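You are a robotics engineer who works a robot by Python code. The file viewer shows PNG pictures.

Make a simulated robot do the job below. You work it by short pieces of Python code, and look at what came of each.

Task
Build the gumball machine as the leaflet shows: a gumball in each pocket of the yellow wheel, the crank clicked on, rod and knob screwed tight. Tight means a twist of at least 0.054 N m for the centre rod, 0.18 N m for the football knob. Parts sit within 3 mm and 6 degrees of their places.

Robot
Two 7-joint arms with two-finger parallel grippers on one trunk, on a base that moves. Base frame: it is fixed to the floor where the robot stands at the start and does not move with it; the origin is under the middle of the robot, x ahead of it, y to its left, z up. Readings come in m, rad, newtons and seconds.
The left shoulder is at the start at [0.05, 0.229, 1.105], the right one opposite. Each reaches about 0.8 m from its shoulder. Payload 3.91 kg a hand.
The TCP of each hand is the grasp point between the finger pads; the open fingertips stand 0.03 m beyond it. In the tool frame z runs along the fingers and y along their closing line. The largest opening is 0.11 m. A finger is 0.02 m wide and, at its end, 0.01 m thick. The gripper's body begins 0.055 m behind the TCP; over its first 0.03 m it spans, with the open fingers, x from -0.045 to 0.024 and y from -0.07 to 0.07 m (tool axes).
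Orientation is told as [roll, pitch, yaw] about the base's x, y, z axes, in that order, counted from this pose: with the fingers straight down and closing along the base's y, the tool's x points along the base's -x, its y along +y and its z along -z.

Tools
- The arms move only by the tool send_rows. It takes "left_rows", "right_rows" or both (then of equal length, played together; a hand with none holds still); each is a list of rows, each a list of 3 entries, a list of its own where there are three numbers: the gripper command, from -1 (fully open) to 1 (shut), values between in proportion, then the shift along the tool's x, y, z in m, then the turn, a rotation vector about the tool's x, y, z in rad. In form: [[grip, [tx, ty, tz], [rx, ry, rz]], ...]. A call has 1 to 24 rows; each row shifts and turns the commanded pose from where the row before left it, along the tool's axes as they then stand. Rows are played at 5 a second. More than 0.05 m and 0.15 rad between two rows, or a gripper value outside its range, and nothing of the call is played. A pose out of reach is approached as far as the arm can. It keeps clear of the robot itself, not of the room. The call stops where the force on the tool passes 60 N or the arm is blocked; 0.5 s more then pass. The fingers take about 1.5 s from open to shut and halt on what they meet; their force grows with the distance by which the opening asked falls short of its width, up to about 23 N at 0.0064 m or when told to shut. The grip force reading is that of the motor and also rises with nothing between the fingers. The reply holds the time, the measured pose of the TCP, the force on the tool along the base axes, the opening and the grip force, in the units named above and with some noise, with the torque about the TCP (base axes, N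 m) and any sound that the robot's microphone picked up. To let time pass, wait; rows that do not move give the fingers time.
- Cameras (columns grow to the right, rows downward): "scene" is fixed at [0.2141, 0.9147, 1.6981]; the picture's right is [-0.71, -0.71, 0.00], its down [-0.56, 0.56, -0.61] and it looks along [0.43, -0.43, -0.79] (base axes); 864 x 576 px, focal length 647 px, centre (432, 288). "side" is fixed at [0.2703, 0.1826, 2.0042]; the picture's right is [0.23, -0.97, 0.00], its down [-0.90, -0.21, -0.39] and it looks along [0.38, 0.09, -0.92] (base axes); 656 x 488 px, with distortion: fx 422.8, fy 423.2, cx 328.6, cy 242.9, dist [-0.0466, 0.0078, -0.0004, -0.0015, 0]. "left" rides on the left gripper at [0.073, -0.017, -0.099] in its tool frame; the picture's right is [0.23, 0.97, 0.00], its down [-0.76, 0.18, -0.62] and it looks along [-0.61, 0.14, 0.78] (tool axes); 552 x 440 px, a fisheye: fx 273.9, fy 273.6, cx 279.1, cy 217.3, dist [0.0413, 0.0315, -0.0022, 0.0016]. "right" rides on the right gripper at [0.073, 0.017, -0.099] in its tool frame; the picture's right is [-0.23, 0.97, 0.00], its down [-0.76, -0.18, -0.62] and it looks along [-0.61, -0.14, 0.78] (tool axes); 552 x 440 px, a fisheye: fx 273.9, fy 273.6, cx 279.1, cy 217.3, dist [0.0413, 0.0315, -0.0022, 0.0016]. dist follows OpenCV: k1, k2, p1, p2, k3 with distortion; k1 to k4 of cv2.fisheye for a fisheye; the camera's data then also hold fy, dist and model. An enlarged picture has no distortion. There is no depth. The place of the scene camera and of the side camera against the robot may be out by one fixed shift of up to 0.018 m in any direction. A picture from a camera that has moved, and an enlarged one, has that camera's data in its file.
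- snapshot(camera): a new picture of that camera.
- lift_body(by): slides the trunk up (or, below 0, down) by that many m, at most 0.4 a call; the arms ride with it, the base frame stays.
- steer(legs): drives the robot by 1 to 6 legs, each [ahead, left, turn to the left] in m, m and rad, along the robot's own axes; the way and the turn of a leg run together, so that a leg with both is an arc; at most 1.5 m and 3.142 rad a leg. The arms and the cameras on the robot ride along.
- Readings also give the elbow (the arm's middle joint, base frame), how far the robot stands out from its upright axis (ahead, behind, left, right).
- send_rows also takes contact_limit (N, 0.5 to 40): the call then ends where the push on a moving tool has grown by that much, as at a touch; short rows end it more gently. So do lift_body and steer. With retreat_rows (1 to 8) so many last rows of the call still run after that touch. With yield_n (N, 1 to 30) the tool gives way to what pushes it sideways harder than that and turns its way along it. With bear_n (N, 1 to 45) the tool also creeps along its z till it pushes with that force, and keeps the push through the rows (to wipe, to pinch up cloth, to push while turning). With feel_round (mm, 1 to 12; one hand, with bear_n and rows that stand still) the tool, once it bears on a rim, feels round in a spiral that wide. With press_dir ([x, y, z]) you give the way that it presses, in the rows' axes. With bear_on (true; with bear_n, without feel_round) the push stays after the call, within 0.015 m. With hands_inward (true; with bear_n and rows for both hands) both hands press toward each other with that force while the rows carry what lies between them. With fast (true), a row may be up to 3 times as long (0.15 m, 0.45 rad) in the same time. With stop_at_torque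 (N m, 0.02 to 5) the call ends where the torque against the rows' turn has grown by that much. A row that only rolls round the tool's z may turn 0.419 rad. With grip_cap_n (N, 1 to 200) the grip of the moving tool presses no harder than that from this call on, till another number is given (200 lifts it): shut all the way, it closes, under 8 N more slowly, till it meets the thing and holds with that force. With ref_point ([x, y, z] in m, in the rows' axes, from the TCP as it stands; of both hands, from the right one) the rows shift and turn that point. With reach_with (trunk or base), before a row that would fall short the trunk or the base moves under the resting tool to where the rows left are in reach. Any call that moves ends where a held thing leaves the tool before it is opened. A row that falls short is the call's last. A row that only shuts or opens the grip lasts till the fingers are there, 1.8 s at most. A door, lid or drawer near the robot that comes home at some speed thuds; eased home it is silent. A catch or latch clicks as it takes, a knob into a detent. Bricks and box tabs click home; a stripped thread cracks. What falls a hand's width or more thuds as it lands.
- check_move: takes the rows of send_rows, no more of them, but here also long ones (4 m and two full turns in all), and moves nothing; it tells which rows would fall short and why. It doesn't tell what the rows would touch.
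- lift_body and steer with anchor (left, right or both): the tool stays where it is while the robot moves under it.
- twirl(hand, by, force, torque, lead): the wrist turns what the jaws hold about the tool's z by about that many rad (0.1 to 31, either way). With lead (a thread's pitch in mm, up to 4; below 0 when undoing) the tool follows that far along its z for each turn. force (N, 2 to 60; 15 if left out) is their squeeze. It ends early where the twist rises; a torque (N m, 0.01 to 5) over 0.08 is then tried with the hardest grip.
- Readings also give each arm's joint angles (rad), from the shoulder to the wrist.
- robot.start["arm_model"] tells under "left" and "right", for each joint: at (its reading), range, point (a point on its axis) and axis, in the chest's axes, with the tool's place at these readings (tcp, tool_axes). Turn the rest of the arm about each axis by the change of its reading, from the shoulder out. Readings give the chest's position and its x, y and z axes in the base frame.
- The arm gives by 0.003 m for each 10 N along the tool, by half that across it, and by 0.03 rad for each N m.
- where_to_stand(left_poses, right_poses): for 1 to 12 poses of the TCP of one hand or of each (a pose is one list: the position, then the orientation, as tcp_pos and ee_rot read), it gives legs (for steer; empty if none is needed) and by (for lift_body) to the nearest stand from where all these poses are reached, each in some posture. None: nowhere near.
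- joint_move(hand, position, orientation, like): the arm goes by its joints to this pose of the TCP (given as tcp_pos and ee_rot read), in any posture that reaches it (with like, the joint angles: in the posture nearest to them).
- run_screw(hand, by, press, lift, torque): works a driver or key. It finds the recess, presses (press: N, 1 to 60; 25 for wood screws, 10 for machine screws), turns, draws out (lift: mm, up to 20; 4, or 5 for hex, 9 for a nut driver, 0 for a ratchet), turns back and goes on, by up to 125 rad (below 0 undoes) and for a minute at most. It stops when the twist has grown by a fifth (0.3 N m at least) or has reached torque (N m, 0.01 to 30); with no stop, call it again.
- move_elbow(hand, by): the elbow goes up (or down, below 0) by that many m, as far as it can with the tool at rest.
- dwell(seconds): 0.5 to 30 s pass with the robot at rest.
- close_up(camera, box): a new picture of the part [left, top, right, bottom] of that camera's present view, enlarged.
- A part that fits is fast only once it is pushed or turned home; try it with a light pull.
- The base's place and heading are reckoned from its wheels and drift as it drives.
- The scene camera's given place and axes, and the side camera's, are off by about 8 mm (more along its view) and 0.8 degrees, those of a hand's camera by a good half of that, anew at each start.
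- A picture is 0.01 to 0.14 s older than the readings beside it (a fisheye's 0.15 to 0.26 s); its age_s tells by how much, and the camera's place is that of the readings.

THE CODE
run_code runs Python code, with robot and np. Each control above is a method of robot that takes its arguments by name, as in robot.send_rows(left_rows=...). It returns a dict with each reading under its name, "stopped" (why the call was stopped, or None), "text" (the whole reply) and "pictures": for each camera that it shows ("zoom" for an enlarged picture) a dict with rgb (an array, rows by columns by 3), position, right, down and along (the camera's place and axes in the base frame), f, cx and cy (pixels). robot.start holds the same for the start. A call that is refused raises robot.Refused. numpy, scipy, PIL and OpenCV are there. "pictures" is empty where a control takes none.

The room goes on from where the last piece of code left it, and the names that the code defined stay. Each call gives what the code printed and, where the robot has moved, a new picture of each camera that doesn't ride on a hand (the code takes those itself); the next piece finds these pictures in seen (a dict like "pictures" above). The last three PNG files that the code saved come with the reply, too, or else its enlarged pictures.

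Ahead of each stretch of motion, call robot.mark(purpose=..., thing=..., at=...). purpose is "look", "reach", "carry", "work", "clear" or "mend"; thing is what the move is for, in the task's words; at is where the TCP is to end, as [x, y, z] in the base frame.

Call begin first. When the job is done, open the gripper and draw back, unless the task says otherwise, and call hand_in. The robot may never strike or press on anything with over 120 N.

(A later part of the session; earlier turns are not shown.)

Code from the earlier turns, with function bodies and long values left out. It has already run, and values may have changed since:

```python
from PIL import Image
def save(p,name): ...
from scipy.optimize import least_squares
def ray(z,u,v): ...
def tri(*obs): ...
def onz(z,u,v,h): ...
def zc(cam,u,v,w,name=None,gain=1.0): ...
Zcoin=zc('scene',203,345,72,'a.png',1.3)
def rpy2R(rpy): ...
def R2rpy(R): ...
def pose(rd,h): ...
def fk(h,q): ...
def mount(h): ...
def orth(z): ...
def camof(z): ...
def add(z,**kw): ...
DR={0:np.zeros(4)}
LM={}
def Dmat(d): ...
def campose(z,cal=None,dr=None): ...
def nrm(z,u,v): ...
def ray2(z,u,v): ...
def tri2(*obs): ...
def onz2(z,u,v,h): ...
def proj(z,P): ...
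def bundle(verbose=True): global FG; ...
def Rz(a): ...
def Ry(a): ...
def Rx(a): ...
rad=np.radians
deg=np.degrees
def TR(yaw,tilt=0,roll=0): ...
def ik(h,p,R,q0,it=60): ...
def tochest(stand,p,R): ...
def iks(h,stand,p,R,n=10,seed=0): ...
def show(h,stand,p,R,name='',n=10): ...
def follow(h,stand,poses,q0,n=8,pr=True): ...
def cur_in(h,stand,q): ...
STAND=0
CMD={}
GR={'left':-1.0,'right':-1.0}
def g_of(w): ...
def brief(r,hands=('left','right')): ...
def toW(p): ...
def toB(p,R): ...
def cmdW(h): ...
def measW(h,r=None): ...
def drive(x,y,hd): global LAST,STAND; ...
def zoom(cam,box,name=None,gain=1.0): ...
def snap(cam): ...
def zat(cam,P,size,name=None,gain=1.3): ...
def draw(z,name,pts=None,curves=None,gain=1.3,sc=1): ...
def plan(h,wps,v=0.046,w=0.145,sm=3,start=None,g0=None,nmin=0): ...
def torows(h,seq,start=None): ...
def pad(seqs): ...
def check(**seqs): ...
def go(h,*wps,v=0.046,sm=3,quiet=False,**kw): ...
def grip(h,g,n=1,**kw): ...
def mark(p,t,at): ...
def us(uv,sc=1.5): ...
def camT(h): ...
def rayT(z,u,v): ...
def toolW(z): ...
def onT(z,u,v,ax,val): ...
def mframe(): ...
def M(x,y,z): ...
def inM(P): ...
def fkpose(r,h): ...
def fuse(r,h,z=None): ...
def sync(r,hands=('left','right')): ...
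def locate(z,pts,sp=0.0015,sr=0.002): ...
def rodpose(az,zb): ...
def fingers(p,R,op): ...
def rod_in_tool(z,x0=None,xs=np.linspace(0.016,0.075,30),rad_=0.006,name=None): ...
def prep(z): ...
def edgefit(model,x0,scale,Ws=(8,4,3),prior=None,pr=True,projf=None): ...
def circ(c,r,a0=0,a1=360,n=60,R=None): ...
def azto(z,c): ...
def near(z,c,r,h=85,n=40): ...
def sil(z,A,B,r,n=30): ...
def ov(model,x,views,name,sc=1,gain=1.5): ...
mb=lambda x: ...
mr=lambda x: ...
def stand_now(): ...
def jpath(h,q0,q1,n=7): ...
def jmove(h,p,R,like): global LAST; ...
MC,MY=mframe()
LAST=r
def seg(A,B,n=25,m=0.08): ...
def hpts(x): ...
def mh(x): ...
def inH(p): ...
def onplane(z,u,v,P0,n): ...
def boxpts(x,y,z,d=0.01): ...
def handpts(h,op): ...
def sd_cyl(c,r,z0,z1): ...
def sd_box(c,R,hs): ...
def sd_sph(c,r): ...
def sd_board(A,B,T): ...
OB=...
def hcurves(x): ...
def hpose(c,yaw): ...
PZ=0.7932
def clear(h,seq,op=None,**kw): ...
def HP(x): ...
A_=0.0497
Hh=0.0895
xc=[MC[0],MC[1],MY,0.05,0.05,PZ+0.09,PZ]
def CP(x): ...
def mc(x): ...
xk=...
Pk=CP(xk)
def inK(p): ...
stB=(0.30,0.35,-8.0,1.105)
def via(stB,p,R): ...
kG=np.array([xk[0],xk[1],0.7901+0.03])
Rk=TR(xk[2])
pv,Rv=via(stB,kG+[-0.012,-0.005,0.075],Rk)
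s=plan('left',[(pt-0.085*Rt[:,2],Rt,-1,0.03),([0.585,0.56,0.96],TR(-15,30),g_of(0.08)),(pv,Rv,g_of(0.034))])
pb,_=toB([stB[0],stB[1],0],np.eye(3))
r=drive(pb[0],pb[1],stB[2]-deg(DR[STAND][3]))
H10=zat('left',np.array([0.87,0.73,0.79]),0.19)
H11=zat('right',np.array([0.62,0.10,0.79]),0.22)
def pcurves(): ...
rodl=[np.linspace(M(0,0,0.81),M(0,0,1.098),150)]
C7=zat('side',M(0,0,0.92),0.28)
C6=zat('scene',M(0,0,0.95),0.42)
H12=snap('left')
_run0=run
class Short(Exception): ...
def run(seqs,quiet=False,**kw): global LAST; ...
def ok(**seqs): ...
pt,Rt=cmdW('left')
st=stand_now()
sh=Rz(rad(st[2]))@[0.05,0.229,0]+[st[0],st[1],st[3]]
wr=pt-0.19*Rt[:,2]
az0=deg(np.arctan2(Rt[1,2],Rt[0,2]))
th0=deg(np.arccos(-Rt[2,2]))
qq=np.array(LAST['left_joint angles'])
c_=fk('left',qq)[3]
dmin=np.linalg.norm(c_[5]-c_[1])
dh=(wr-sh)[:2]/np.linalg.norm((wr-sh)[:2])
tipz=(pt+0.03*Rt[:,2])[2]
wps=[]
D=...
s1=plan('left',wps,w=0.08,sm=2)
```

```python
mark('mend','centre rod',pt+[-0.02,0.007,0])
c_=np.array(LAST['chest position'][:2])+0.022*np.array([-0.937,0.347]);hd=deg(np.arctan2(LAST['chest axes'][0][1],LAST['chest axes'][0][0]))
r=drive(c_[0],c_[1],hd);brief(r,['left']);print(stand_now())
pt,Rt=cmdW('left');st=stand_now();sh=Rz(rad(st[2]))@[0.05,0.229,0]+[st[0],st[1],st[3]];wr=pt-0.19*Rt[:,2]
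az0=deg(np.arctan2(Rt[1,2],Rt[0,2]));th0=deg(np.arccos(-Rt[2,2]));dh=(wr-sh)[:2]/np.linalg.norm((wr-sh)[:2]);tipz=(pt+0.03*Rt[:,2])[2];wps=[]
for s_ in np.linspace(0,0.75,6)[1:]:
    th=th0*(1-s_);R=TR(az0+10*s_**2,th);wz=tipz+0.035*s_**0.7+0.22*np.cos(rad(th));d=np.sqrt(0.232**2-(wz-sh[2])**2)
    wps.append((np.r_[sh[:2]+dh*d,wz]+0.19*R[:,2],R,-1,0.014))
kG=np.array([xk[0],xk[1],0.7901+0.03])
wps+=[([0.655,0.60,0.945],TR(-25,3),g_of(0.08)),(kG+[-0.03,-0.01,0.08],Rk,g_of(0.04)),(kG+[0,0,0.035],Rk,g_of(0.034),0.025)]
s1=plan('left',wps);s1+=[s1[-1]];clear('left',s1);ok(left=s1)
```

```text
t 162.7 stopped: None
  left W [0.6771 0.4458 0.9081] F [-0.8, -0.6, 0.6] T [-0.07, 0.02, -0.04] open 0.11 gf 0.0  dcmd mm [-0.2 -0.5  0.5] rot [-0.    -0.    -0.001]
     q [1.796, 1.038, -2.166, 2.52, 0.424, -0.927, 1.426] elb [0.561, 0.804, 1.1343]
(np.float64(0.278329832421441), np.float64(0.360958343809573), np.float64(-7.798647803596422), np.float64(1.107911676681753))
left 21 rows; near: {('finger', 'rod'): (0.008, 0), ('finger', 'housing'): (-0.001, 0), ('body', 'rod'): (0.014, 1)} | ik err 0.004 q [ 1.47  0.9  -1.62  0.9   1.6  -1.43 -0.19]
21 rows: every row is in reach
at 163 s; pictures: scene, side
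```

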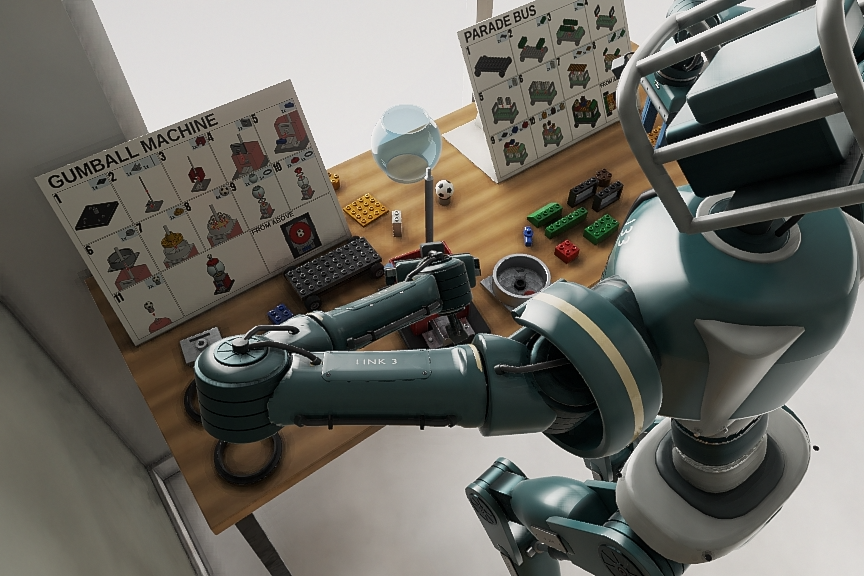

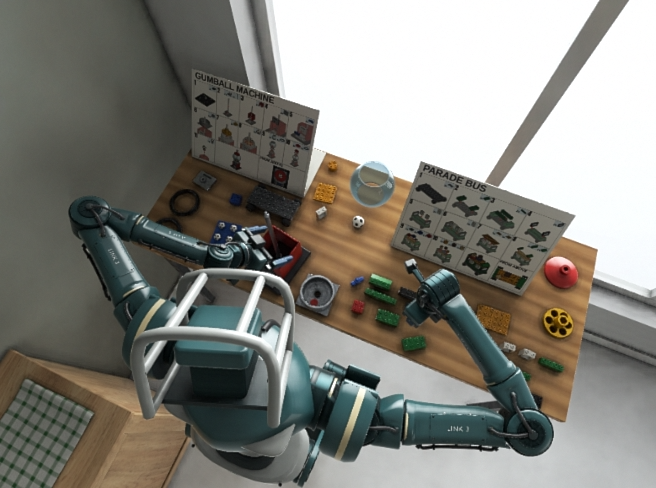

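```python
GR['left']=-1.0
s1=plan('left',wps);s1+=[s1[-1]];clear('left',s1)
D=handpts('left',0.11);Q,t=Dmat(DR[STAND])
print([round(min(OB['housing'](Q@p+t+D['finger']@(Q@R).T).min(),OB['rod'](Q@p+t+np.vstack([D['finger'],D['body']])@(Q@R).T).min()),3) for p,R,g in s1[:10]])
mark('reach','coin plate',kG)
r=run({'left':s1});sync(r,['left'])
H10=zat('left',Pk(0,0,0.795),0.10);draw(H10,'a.png',LM,[C for z,C in mc(xk) if z is Zcoin],sc=1.5)
C7=zat('side',M(0,0,0.92),0.28);draw(C7,'b.png',None,hcurves(xc)+pcurves()+rodl,sc=1.5)
C6=zat('scene',M(0,0,0.93),0.42);draw(C6,'c.png',LM,hcurves(xc)+rodl)
```

```text
left 21 rows; near: {('finger', 'housing'): (-0.0, 0), ('body', 'rod'): (0.014, 1)} | ik err 0.004 q [ 1.47  0.9  -1.62  0.9   1.6  -1.43 -0.19]
[np.float64(-0.0), np.float64(0.005), np.float64(0.011), np.float64(0.016), np.float64(0.02), np.float64(0.028), np.float64(0.035), np.float64(0.043), np.float64(0.047), np.float64(0.046)]
t 167.1 stopped: None
  left W [0.8933 0.7597 0.8543] F [0.1, 0.3, 0.6] T [0.0, -0.02, 0.03] open 0.0341 gf 0.0  dcmd mm [ 0.5  1.2 -0.8] rot [-0.001  0.004 -0.004]
     q [1.67, 0.859, -2.053, 0.888, 1.888, -1.306, -0.223] elb [0.5982, 0.7667, 1.1183]
  TEXT: left joints allow a turn about the tool's z of: [2.793, -3.316]
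at 167 s; pictures: scene, side, a.png, b.png, c.png
```

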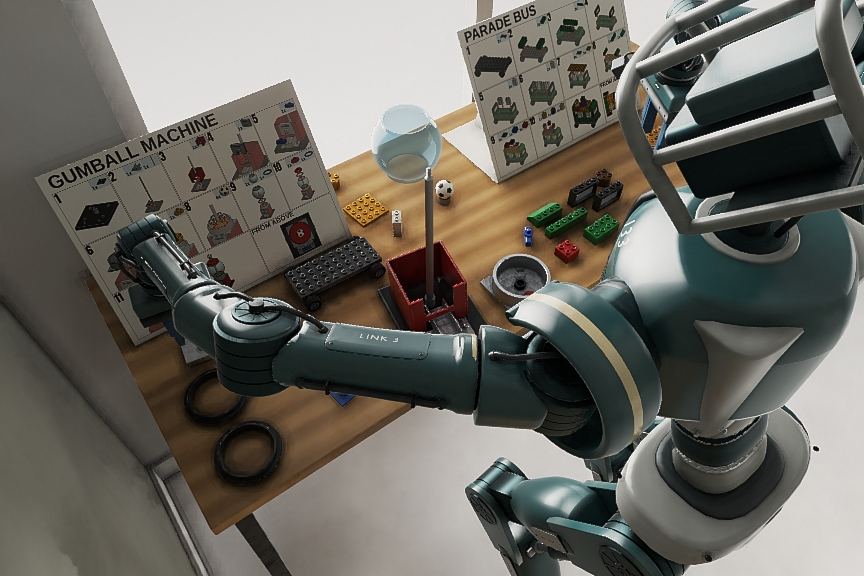

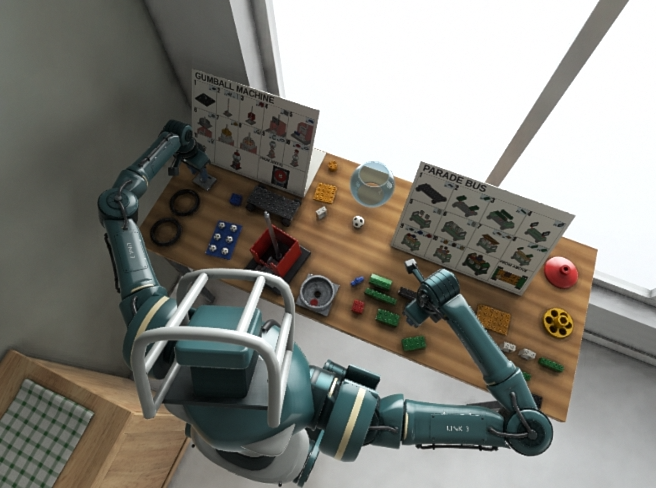

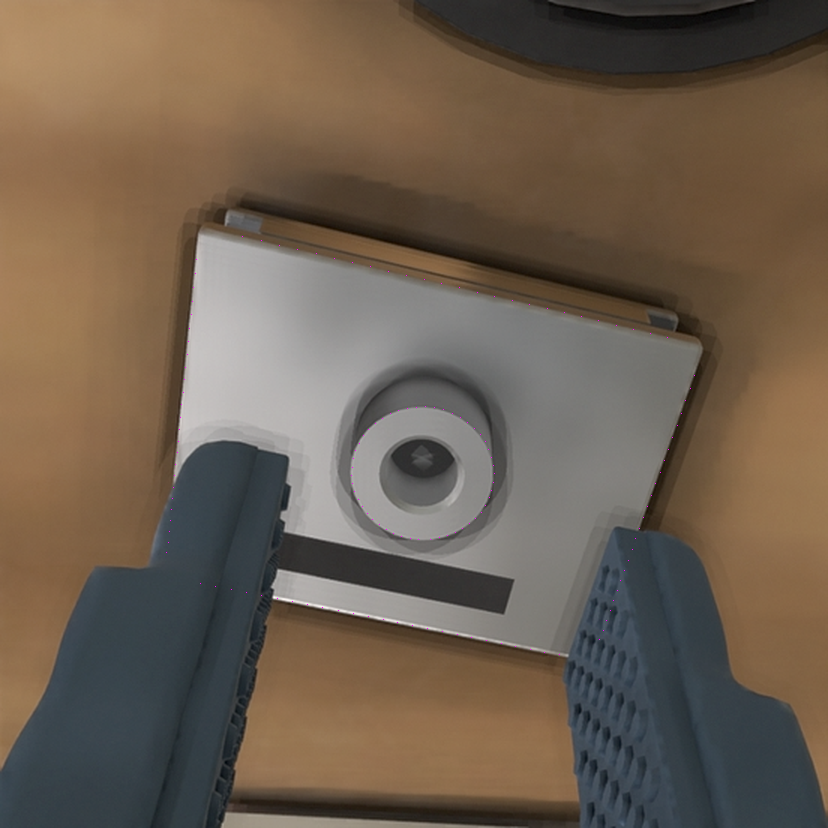

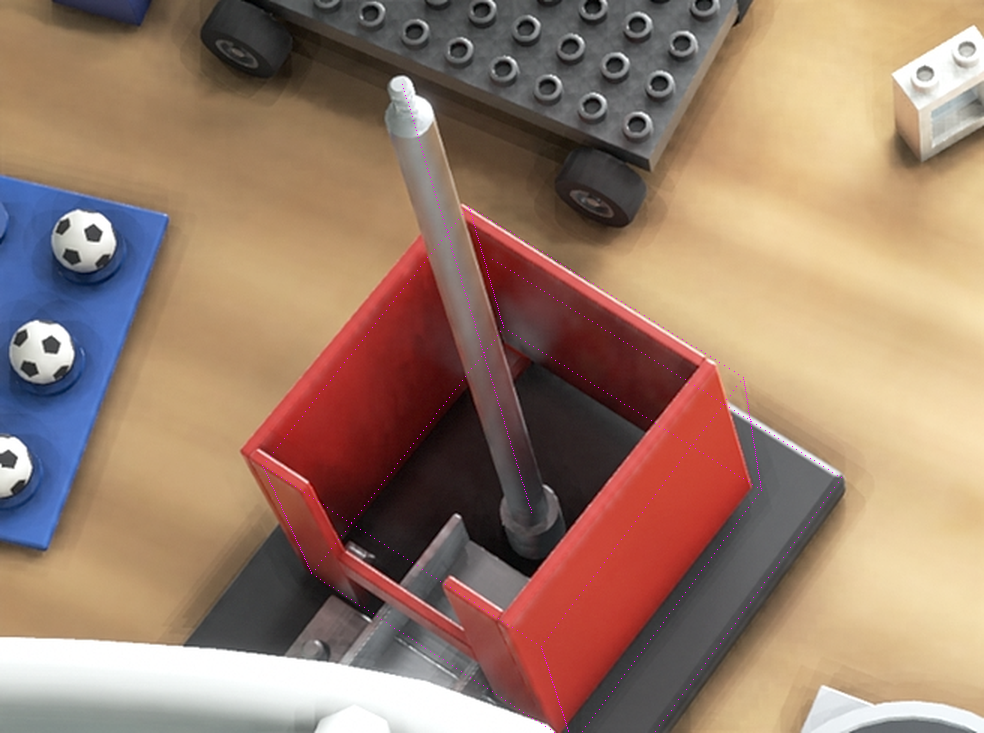

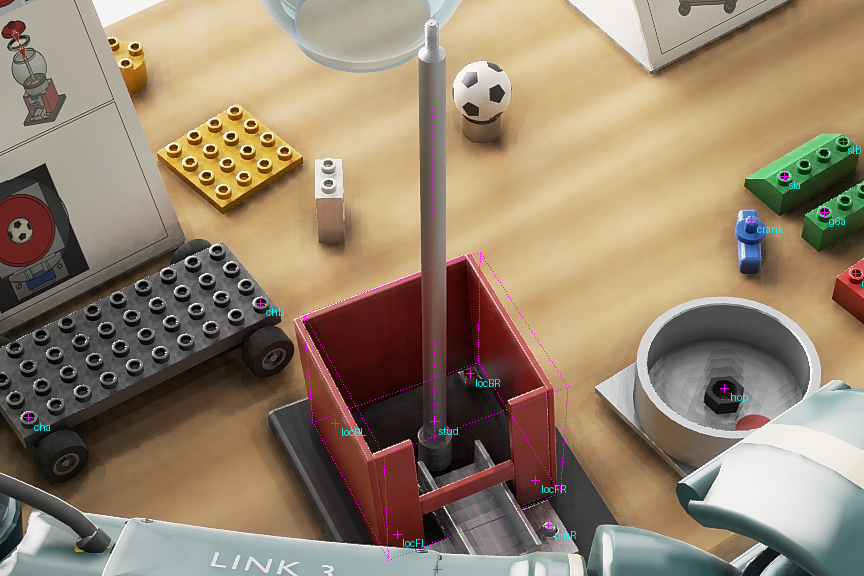

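```python
def fitH(kp,x0=None):
    s=least_squares(lambda x:np.concatenate([proj(z,HP(x)[0](*q))[0]-uv for z,uv,q in kp]),np.r_[M(0,0,PZ),0,0,0] if x0 is None else x0,x_scale=[.001]*3+[.02]*3);print(np.round(s.fun,1));x=s.x
    print('centre',inM(x[:3]),'rot deg',deg(x[3:]))
    for n,q in {'FL':(-A_,A_),'FR':(-A_,-A_),'BL':(A_,A_),'BR':(A_,-A_)}.items(): print(n,inM(HP(x)[0](*q,0)))
    return x
kp=[(C7,us((463,207)),(A_,A_,Hh)),(C7,us((712,360)),(A_,-A_,Hh)),(C7,us((243,451)),(-A_,A_,Hh)),(C7,us((503,625)),(-A_,-A_,Hh)),(C7,us((750,484)),(A_,-A_,0)),
    (C6,(294,322),(A_,A_,Hh)),(C6,(473,254),(A_,-A_,Hh)),(C6,(373,460),(-A_,A_,Hh)),(C6,(555,392),(-A_,-A_,Hh))]
xp=fitH(kp)
C8=zat('scene',M(0,0,0.83),0.2);draw(C8,'a.png',LM,None,gain=2.2)
H13=zat('right',M(0,-0.03,0.83),0.2);draw(H13,'b.png',LM,None,sc=1.5,gain=1.8)
```

```text
[-6.7 -4.8  3.7  4.2 -1.1  1.   3.2  3.1  2.4  4.  -0.2 -2.1 -1.8 -1.4 -4.8  2.8 -1.1 -2.9]
centre [-0.0015  0.001   0.7958] rot deg [-4.0716 -0.0069 -1.4876]
FL [-0.0499  0.0518  0.7922]
FR [-0.0525 -0.0473  0.7993]
BL [0.0494 0.0493 0.7923]
BR [ 0.0469 -0.0499  0.7994]
at 167 s; pictures: a.png, b.png
```

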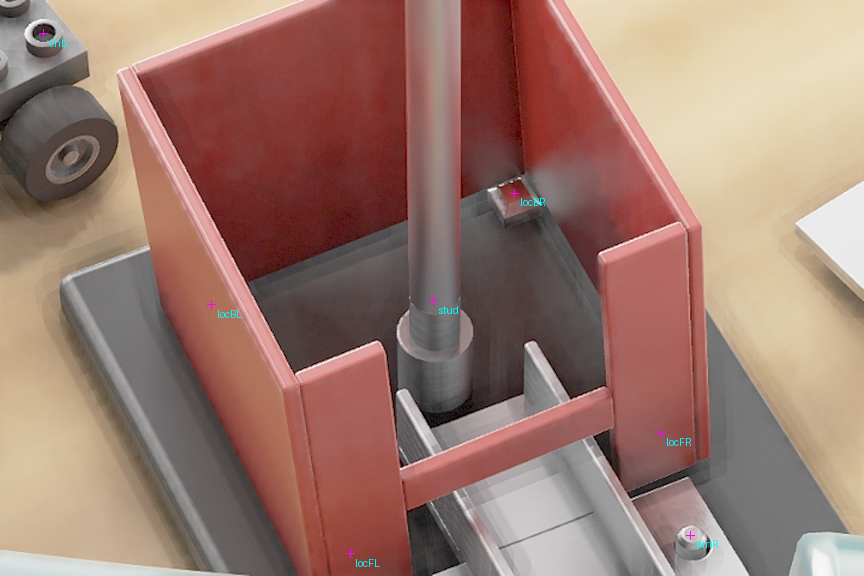

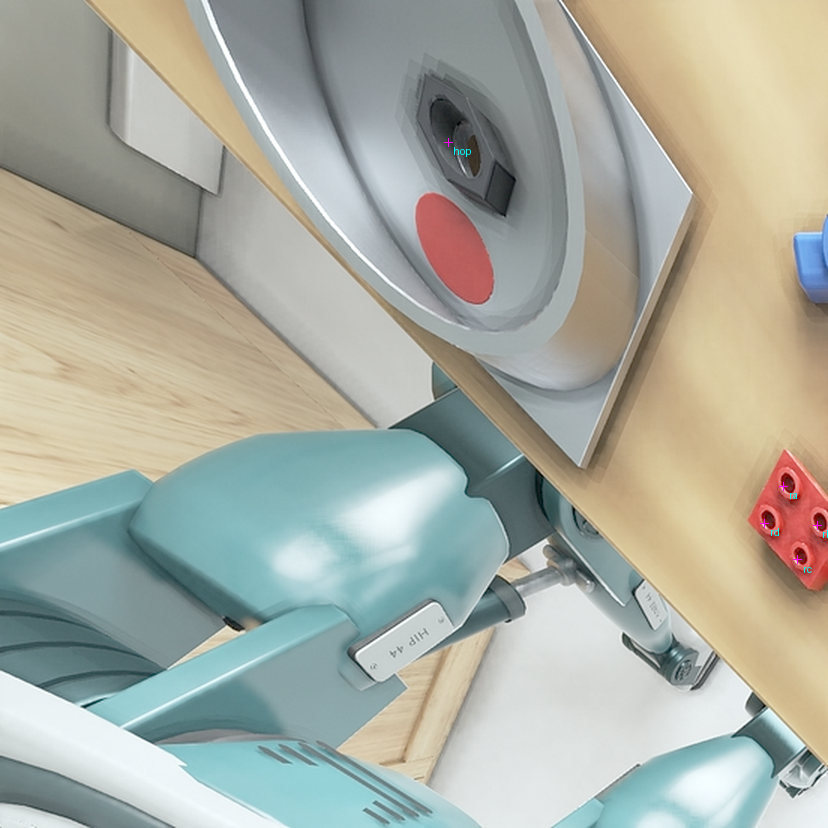

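```python
sync(LAST,['right']);GR['right']=g_of(0.0524)
Rn=TR(MY,25,90)
def tipat(P,R): return np.array(P)-0.03*R[:,2]
pre=tipat(M(-0.072,-0.039,0.827),Rn)
s=plan('right',[([0.56,0.30,0.97],TR(MY,12,95),0.8),(pre+[-0.008,0,0.04],Rn,1),(pre,Rn,1,0.02)]);s+=[s[-1]]
clear('right',s);ok(right=s)
mark('mend','red housing',tipat(M(-0.058,-0.039,0.827),Rn))
r=run({'right':s});sync(r,['right'])
r=go('right',(tipat(M(-0.064,-0.039,0.827),Rn),Rn,1,0.003),(tipat(M(-0.056,-0.039,0.827),Rn),Rn,1,0.001),sm=1,contact_limit=4);sync(r,['right'])
print(inM(cmdW('right')[0]+0.03*Rn[:,2]))
C6=zat('scene',M(0,0,0.84),0.24);draw(C6,'a.png',None,hcurves(xc))
C7=zat('side',M(0,0,0.84),0.2);draw(C7,'b.png',None,hcurves(xc),sc=1.3)
H13=zat('right',M(-0.05,-0.02,0.82),0.14);draw(H13,'c.png',LM,hcurves(xc),sc=1.5,gain=1.6)
```

```text
right 15 rows; near: {('finger', 'housing'): (0.013, 14), ('finger', 'chute'): (0.013, 13)} | ik err 0.0 q [ 1.67 -0.27 -1.88  1.82 -1.88  1.52  0.79]
15 rows: every row is in reach
t 170.6 stopped: None
  right W [0.593  0.4281 0.8542] F [-0.3, -0.4, 0.4] T [-0.04, -0.04, -0.02] open 0.0 gf 18.2  dcmd mm [-0.8 -1.5  0. ] rot [-0.003 -0.002  0.002]
     q [1.792, -0.314, -1.953, 1.824, -1.792, 1.396, 0.824] elb [0.5895, 0.1915, 1.1656]
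  TEXT: right joints allow a turn about the tool's z of: [2.443, -3.84]
t 173.6 stopped: stopped in row 11 (right hand): the force on the tool changed by as much as was asked; the commanded pose now lies on the row's line, as far along as the tool got
  right W [0.6077 0.4264 0.8551] F [-0.8, 0.5, -0.5] T [0.03, 0.02, -0.02] open 0.0 gf 17.5  dcmd mm [-1.1  2.3  0.9] rot [-0.     0.002 -0.   ]
     q [1.789, -0.29, -1.96, 1.798, -1.794, 1.381, 0.778] elb [0.5937, 0.185, 1.1628]
  TEXT: right joints allow a turn about the tool's z of: [2.618, -3.665] | stopped in row 11 (right hand): the force on the tool changed by as much as was asked; the commanded pose now lies on the row's line, as far along as the tool got
[-0.0583 -0.0377  0.8274]
at 174 s; pictures: scene, side, a.png, b.png, c.png
```

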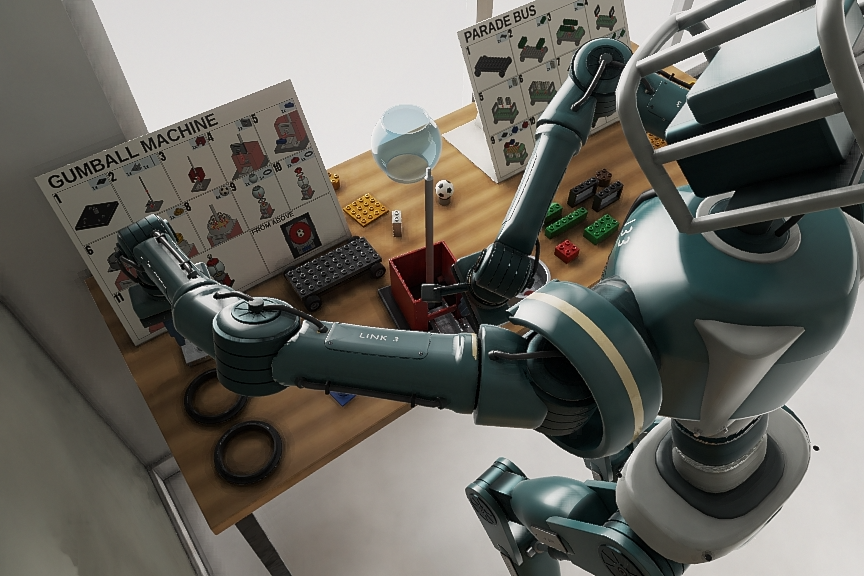

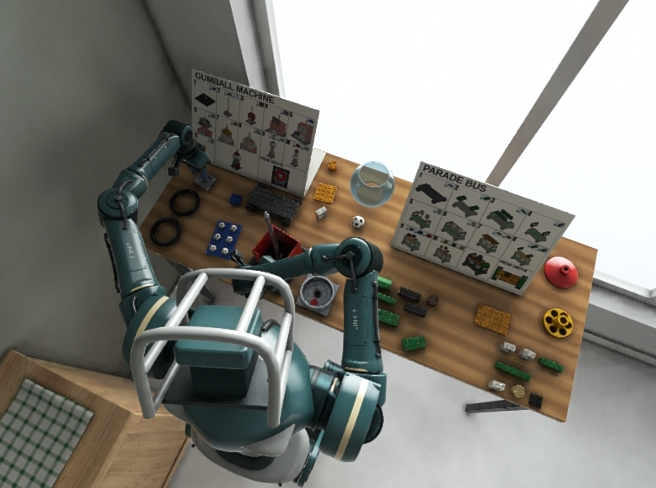

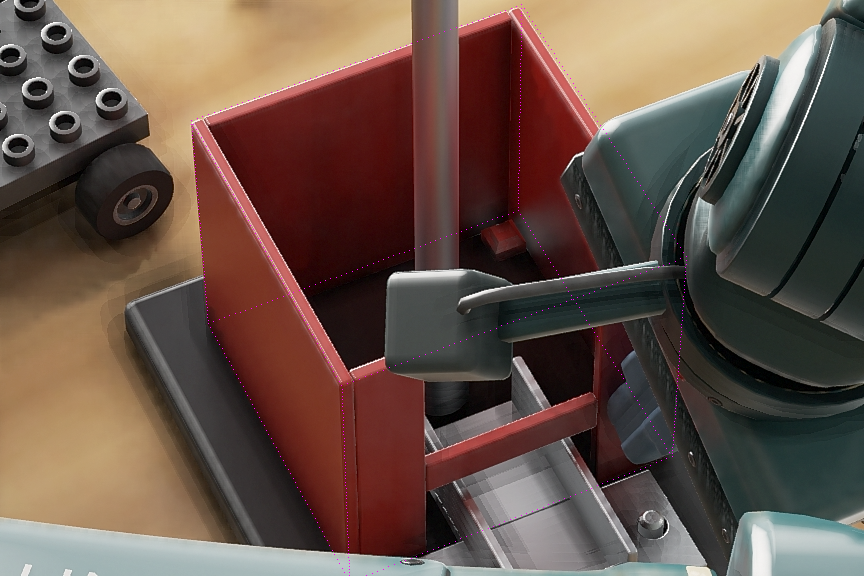

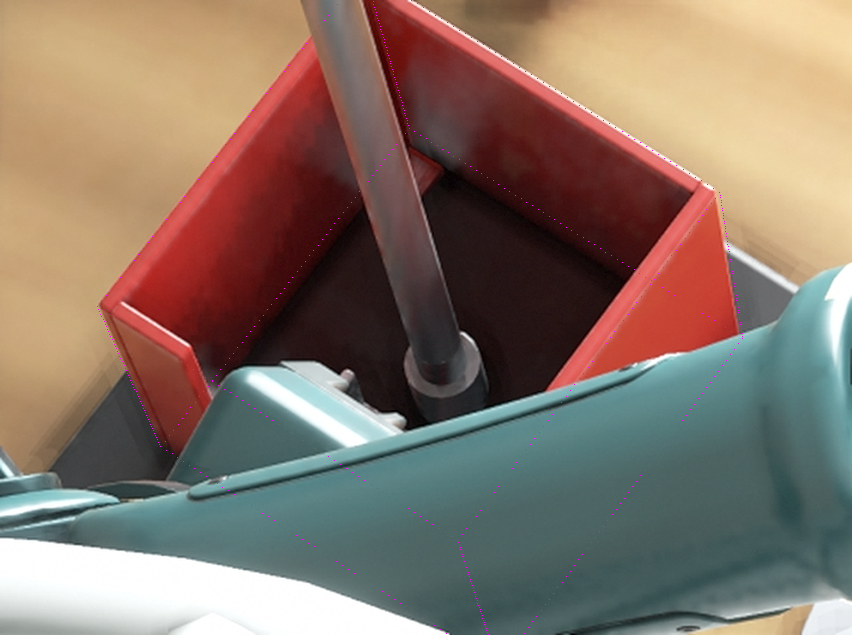

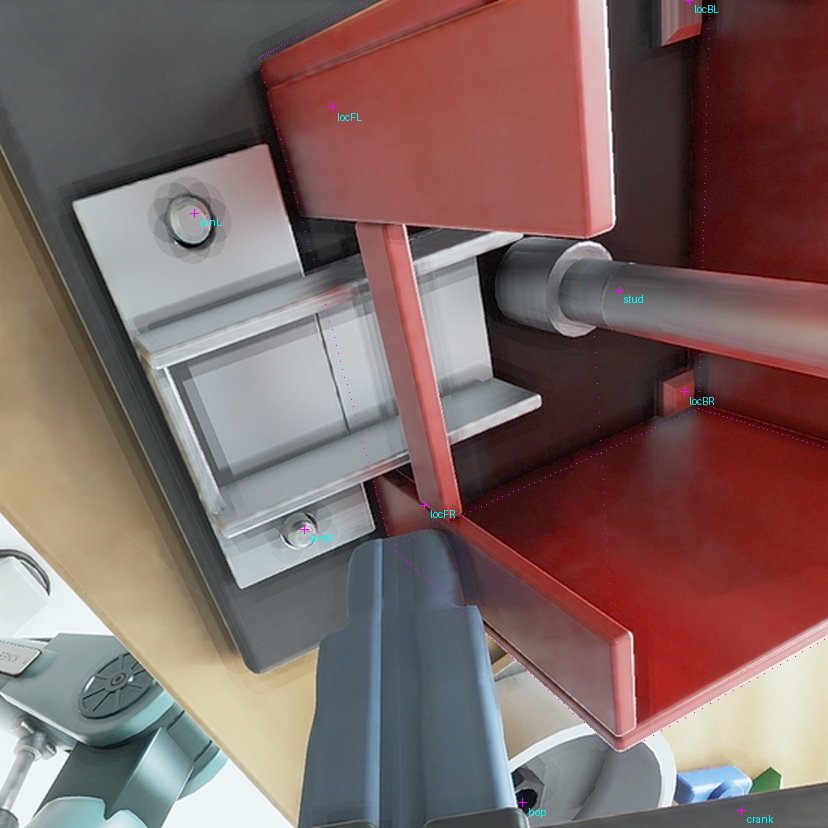

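```python
sync(LAST,['left'])
H10=zat('left',Pk(0,0,0.795),0.10)
def mk1(x):
    P=CP(x);z=H10;up,dn,b,zf,zb,rb=xk[3:9]
    return [(z,circ(P(0,0,zb),rb,0,350,50)),(z,seg(P(up,0.0,zf),P(up,-0.015,zf),12)),(z,seg(P(0.0,b,zf),P(-dn,b,zf))),(z,seg(P(0.0,-b,zf),P(-dn,-b,zf)))]
x1=edgefit(mk1,xk[:3],[.001,.001,1],Ws=(6,3))
CMD['left']=toB(*toolW(H10))
kG=np.array([x1[0],x1[1],0.7901+0.0298]);Rk=TR(x1[2])
mark('reach','coin plate',kG)
r=go('left',(kG+[0,0,0.004],Rk,g_of(0.028),0.005),(kG-[0,0,0.004],Rk,g_of(0.028),0.0015),sm=1,contact_limit=3)
p,R=cmdW('left');print(p-kG);GR['left']=g_of(0.028)
H14=zat('left',Pk(0,0,0.795),0.08);draw(H14,'a.png',None,fingers(*toolW(H14),0.028),sc=1.5)
b_=edgefit(lambda x:[(H14,circ([x[0],x[1],0.8011],0.009,0,350,50))],x1[:2],.001);pt,Rt=toolW(H14);print('boss in tool',Rt.T@(np.r_[b_,0.8011]-pt))
```

```text
fit [  0.8928   0.7583 -18.1478] med 0.5 n 112
t 176.1 stopped: stopped in row 10 (left hand): the force on the tool changed by as much as was asked; the commanded pose now lies on the row's line, as far along as the tool got
  left W [0.8926 0.7572 0.8231] F [0.4, 0.3, 0.1] T [-0.03, 0.06, 0.02] open 0.0284 gf 0.7  dcmd mm [-0.1 -1.1  7.2] rot [ 0.005 -0.001 -0.   ]
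     q [1.59, 0.84, -2.035, 0.866, 1.88, -1.241, -0.208] elb [0.6043, 0.7608, 1.1047]
  TEXT: left joints allow a turn about the tool's z of: [2.793, -3.316] | stopped in row 10 (left hand): the force on the tool changed by as much as was asked; the commanded pose now lies on the row's line, as far along as the tool got
[ 0.0001 -0.0013  0.0025]
fit [0.8933 0.7591] med 0.27 n 50
boss in tool [0.0001 0.0019 0.0215]
at 176 s; pictures: scene, side, a.png
```

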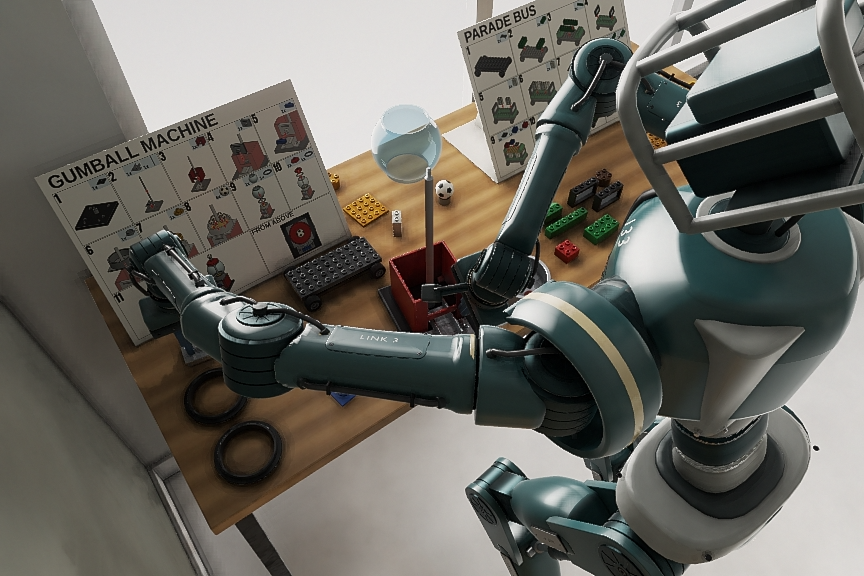

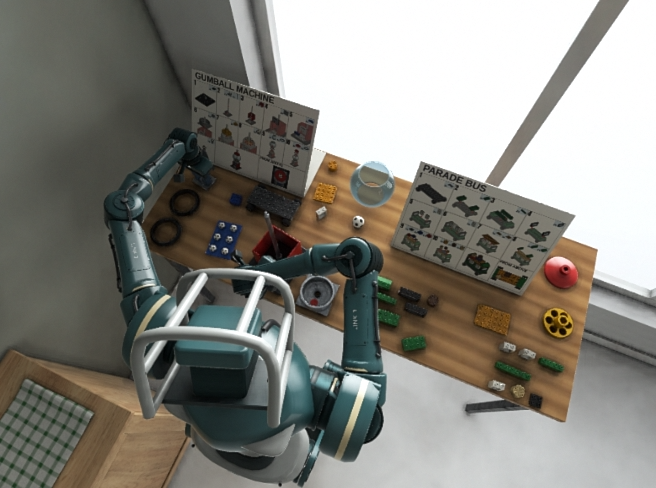

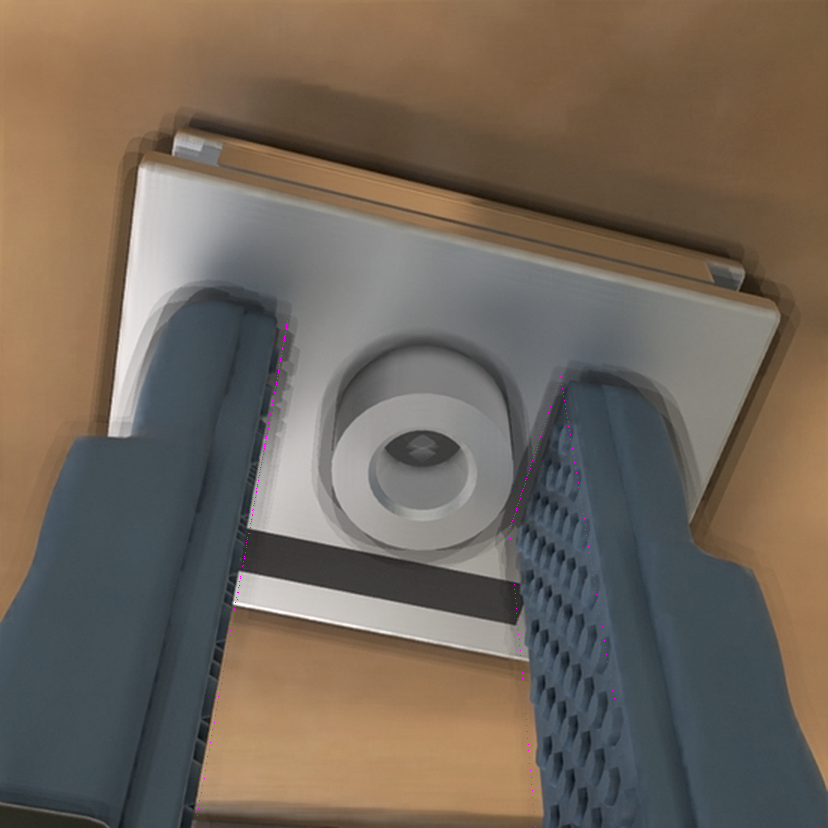

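```python
p1=p+R@np.array([0,0.0014,0.0007])
r=run({'left':[(*toB(p1,Rk),g_of(0.028)),(*toB(p1,Rk),1.0)]});sync(r,['left'])
K0=zoom('left',[200,110,360,270])
def coinpose(dx,z,dy=0): R=TR(MY,90);return tipat(M(-0.0538+dx,dy,z),R),R
for stA2 in [(0.19,0.29,0,1.108),(0.17,0.30,-3,1.108)]:
    print(stA2)
    show('left',stA2,*coinpose(0,0.854),'coin in',12)
    follow('left',stA2,[cur_in('left',stA2,LAST['left_joint angles']),([0.66,0.66,0.93],TR(-20,35)),([0.57,0.52,0.93],TR(MY,80)),coinpose(0,0.912),coinpose(0,0.854)],LAST['left_joint angles'],n=12)
```

```text
t 176.7 stopped: None
  left W [0.8933 0.7595 0.8218] F [0.1, 1.1, 2.6] T [0.0, -0.02, 0.04] open 0.0173 gf 22.9  dcmd mm [0.1 1.2 0.1] rot [-0.004 -0.005  0.001]
     q [1.585, 0.841, -2.028, 0.853, 1.888, -1.243, -0.223] elb [0.6041, 0.7603, 1.1015]
  TEXT: left joints allow a turn about the tool's z of: [2.793, -3.316]
(0.19, 0.29, 0, 1.108)
coin in left 
     [ 0.55  1.1  -1.46  2.18  1.98  0.92 -1.11] m 0.33 elbow [ 0.13  0.5  -0.13]
     [-0.42  0.23 -0.08  2.18  0.92 -0.22 -0.73] m 0.33 elbow [-0.05  0.3  -0.28]
     [ 0.75  1.1  -1.69  2.18 -1.15 -1.01  2.07] m 0.33 elbow [ 0.16  0.5  -0.12]
0 [ 1.52  0.86 -1.88  0.85  1.79 -1.29 -0.21] err 0.0 m 0.68 elbow [0.46 0.74 1.09]
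1 [ 1.35  1.48 -1.41  1.99  1.41 -0.92  0.2 ] err 0.0 m 0.52 elbow [0.29 0.83 1.1 ]
2 [ 0.88  1.52 -1.64  2.51 -0.81 -0.78  1.93] err 0.013 m 0.0 elbow [0.27 0.83 1.09]
3 [ 0.58  1.18 -1.36  2.35 -0.97 -0.89  1.88] err 0.003 m 0.0 elbow [0.32 0.8  1.  ]
4 [ 0.34  1.08 -1.22  2.18 -1.18 -0.83  1.98] err 0.0 m 0.18 elbow [0.3  0.78 0.96]
(0.17, 0.3, -3, 1.108)
coin in left 
     [ 0.56  1.1  -1.45  2.16  2.01  0.95 -1.12] m 0.35 elbow [ 0.14  0.5  -0.13]
     [-0.39  0.19 -0.05  2.16  0.86 -0.24 -0.69] m 0.35 elbow [-0.05  0.29 -0.29]
     [ 0.7   1.1  -1.62  2.16 -1.12 -1.01  2.06] m 0.35 elbow [ 0.15  0.5  -0.12]
0 [ 1.52  0.86 -1.88  0.85  1.79 -1.29 -0.21] err 0.0 m 0.68 elbow [0.46 0.74 1.09]
1 [ 1.35  1.5  -1.41  1.98  1.4  -0.92  0.23] err 0.0 m 0.53 elbow [0.29 0.83 1.1 ]
2 [ 0.89  1.52 -1.63  2.51 -0.77 -0.82  1.92] err 0.003 m 0.0 elbow [0.28 0.83 1.08]
3 [ 0.6   1.18 -1.36  2.33 -0.94 -0.92  1.88] err 0.0 m 0.01 elbow [0.33 0.8  1.  ]
4 [ 0.35  1.08 -1.21  2.16 -1.15 -0.86  1.97] err 0.0 m 0.2 elbow [0.31 0.79 0.96]
at 177 s; pictures: scene, side, 318_zoom.png
```

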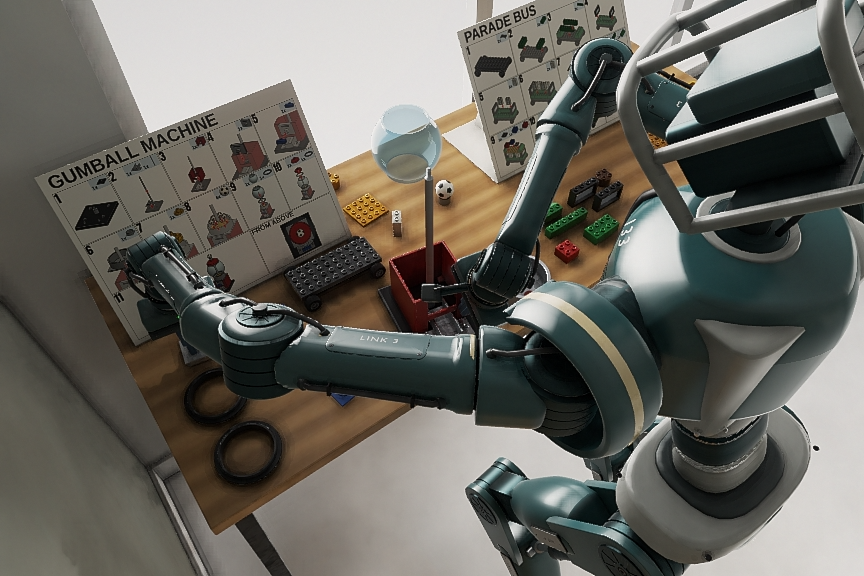

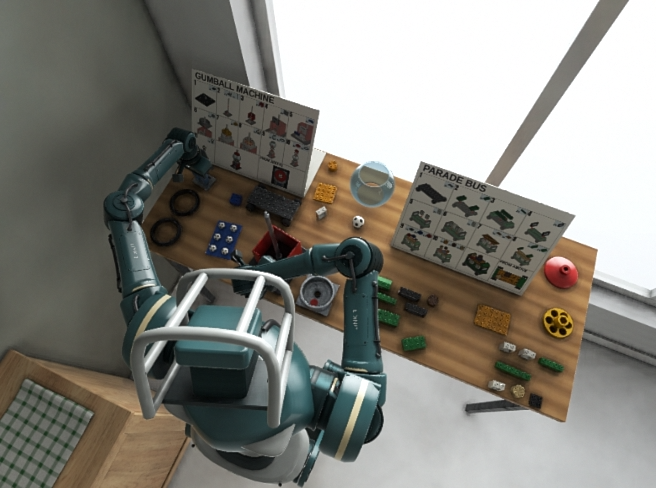

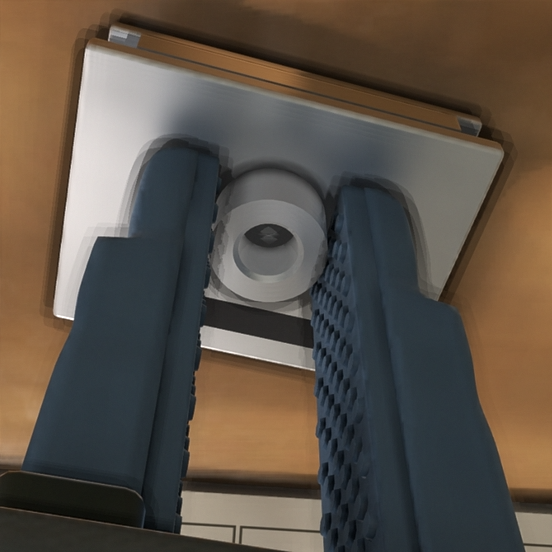

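```python
pl,Rl=cmdW('left');pr,Rr=cmdW('right')
sl=plan('left',[(pl+[0,0,0.025],Rl,1,0.012),(pl+[-0.04,-0.03,0.04],Rl,1,0.02)])
sr=plan('right',[(pr+Rz(rad(MY))@[-0.018,-0.002,0.008],Rr,1,0.012),(M(-0.085,-0.12,0.90),TR(60,15,175),g_of(0.03),0.03)])
clear('left',sl,op=0.018);clear('right',sr);ok(left=sl,right=sr)
mark('carry','coin plate',coinpose(0,0.854)[0])
r=run({'left':sl,'right':sr})
r=robot.lift_body(by=0.08);LAST=r;sync(r);brief(r)
stA2=(0.18,0.30,-2.0)
pb,_=toB([stA2[0],stA2[1],0],np.eye(3));r=drive(pb[0],pb[1],stA2[2]-deg(DR[STAND][3]));brief(r);print(stand_now())
K1=zoom('left',[200,110,360,270]);Image.fromarray(np.hstack([K0['rgb'],K1['rgb']])).save('a.png')
Rv=TR(MY+90,65,180);pv=M(-0.05,-0.20,1.0)-Rv@np.array([0.073,0.017,-0.099])
pc_,Rc_=coinpose(0,0.8832+0.0205+0.008)
sl=plan('left',[([0.67,0.65,0.95],TR(-20,35),1,0.025),([0.585,0.52,0.935],TR(MY,80),1,0.025),(coinpose(-0.012,0.92)[0],Rc_,1,0.02),(pc_,Rc_,1,0.01)],w=0.1);sl+=[sl[-1]]
sr=plan('right',[(pv+[0,-0.02,0.02],Rv,g_of(0.05)),(pv,Rv,g_of(0.052),0.02)])
clear('left',sl,op=0.018);clear('right',sr);ok(left=sl,right=sr)
```

```text
left 7 rows; near: {('finger', 'table'): (0.015, 0)} | ik err 0.0 q [ 1.53  1.04 -1.69  1.24  1.6  -1.41  0.02]
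right 7 rows; near: {('finger', 'chute'): (0.014, 0), ('finger', 'housing'): (0.002, 0)} | ik err 0.0 q [ 1.66  0.29 -1.72  2.22 -1.77  1.23  0.7 ]
7 rows: every row is in reach
t 178.6 stopped: None
  left W [0.8538 0.7296 0.8624] F [-0.7, 0.0, -1.2] T [-0.02, 0.02, -0.05] open 0.0172 gf 23.1  dcmd mm [ 0.4 -0.1  0.8] rot [-0.004  0.003  0.001]
     q [1.738, 1.002, -2.035, 1.241, 1.773, -1.293, 0.009] elb [0.5714, 0.7966, 1.1296]
  right W [0.5646 0.3557 0.9001] F [-0.1, -1.1, 0.5] T [0.01, -0.02, 0.01] open 0.0295 gf 0.1  dcmd mm [-0.7  2.   0.1] rot [ 0.004 -0.002 -0.001]
     q [1.752, 0.262, -1.808, 2.224, -1.747, 1.126, 0.737] elb [0.5823, 0.0158, 1.1592]
  TEXT: left joints allow a turn about the tool's z of: [2.967, -2.967] | right joints allow a turn about the tool's z of: [2.269, -3.665]
t 180.1 stopped: None
  left W [0.8543 0.7289 0.9423] F [0.2, -0.6, -1.1] T [0.04, 0.0, -0.03] open 0.0172 gf 22.5  dcmd mm [ 0.5 -0.   0.6] rot [-0.001  0.     0.   ]
     q [1.766, 0.995, -2.079, 1.243, 1.796, -1.281, 0.007] elb [0.5696, 0.7968, 1.2096]
  right W [0.5646 0.3557 0.977 ] F [0.7, 0.0, 0.5] T [-0.01, -0.02, -0.01] open 0.0295 gf 0.0  dcmd mm [-0.7 -0.1 -0.8] rot [0.001 0.    0.   ]
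     q [1.761, 0.257, -1.813, 2.22, -1.74, 1.121, 0.737] elb [0.5834, 0.0177, 1.2403]
t 181.6 stopped: None
  left W [0.7152 0.7254 0.9427] F [0.7, 0.4, -0.9] T [0.01, 0.0, -0.02] open 0.0172 gf 23.1  dcmd mm [0.8 0.1 0.3] rot [-0. -0. -0.]
     q [1.766, 0.995, -2.077, 1.243, 1.796, -1.281, 0.007] elb [0.4296, 0.7683, 1.212]
  right W [0.4653 0.3249 0.9789] F [0.8, 0.1, -0.3] T [0.0, 0.0, 0.01] open 0.0295 gf 0.1  dcmd mm [-0.2 -0.6 -0.3] rot [-0.002  0.    -0.   ]
     q [1.763, 0.258, -1.812, 2.22, -1.74, 1.122, 0.737] elb [0.5168, -0.0077, 1.2408]
(np.float64(0.17941337682599331), np.float64(0.30045722966748595), np.float64(-2.037812810748889), np.float64(1.186911676681753))
left 22 rows; near: {('finger', 'housing'): (0.019, 21)} | ik err 0.0 q [ 0.52  1.06 -1.46  2.11 -1.2  -0.95  2.06]
right 10 rows; near: {} | ik err 0.0 q [ 0.81  0.66 -1.42  1.95 -2.31  0.35  0.07]
22 rows: every row is in reach
at 182 s; pictures: scene, side, a.png
```

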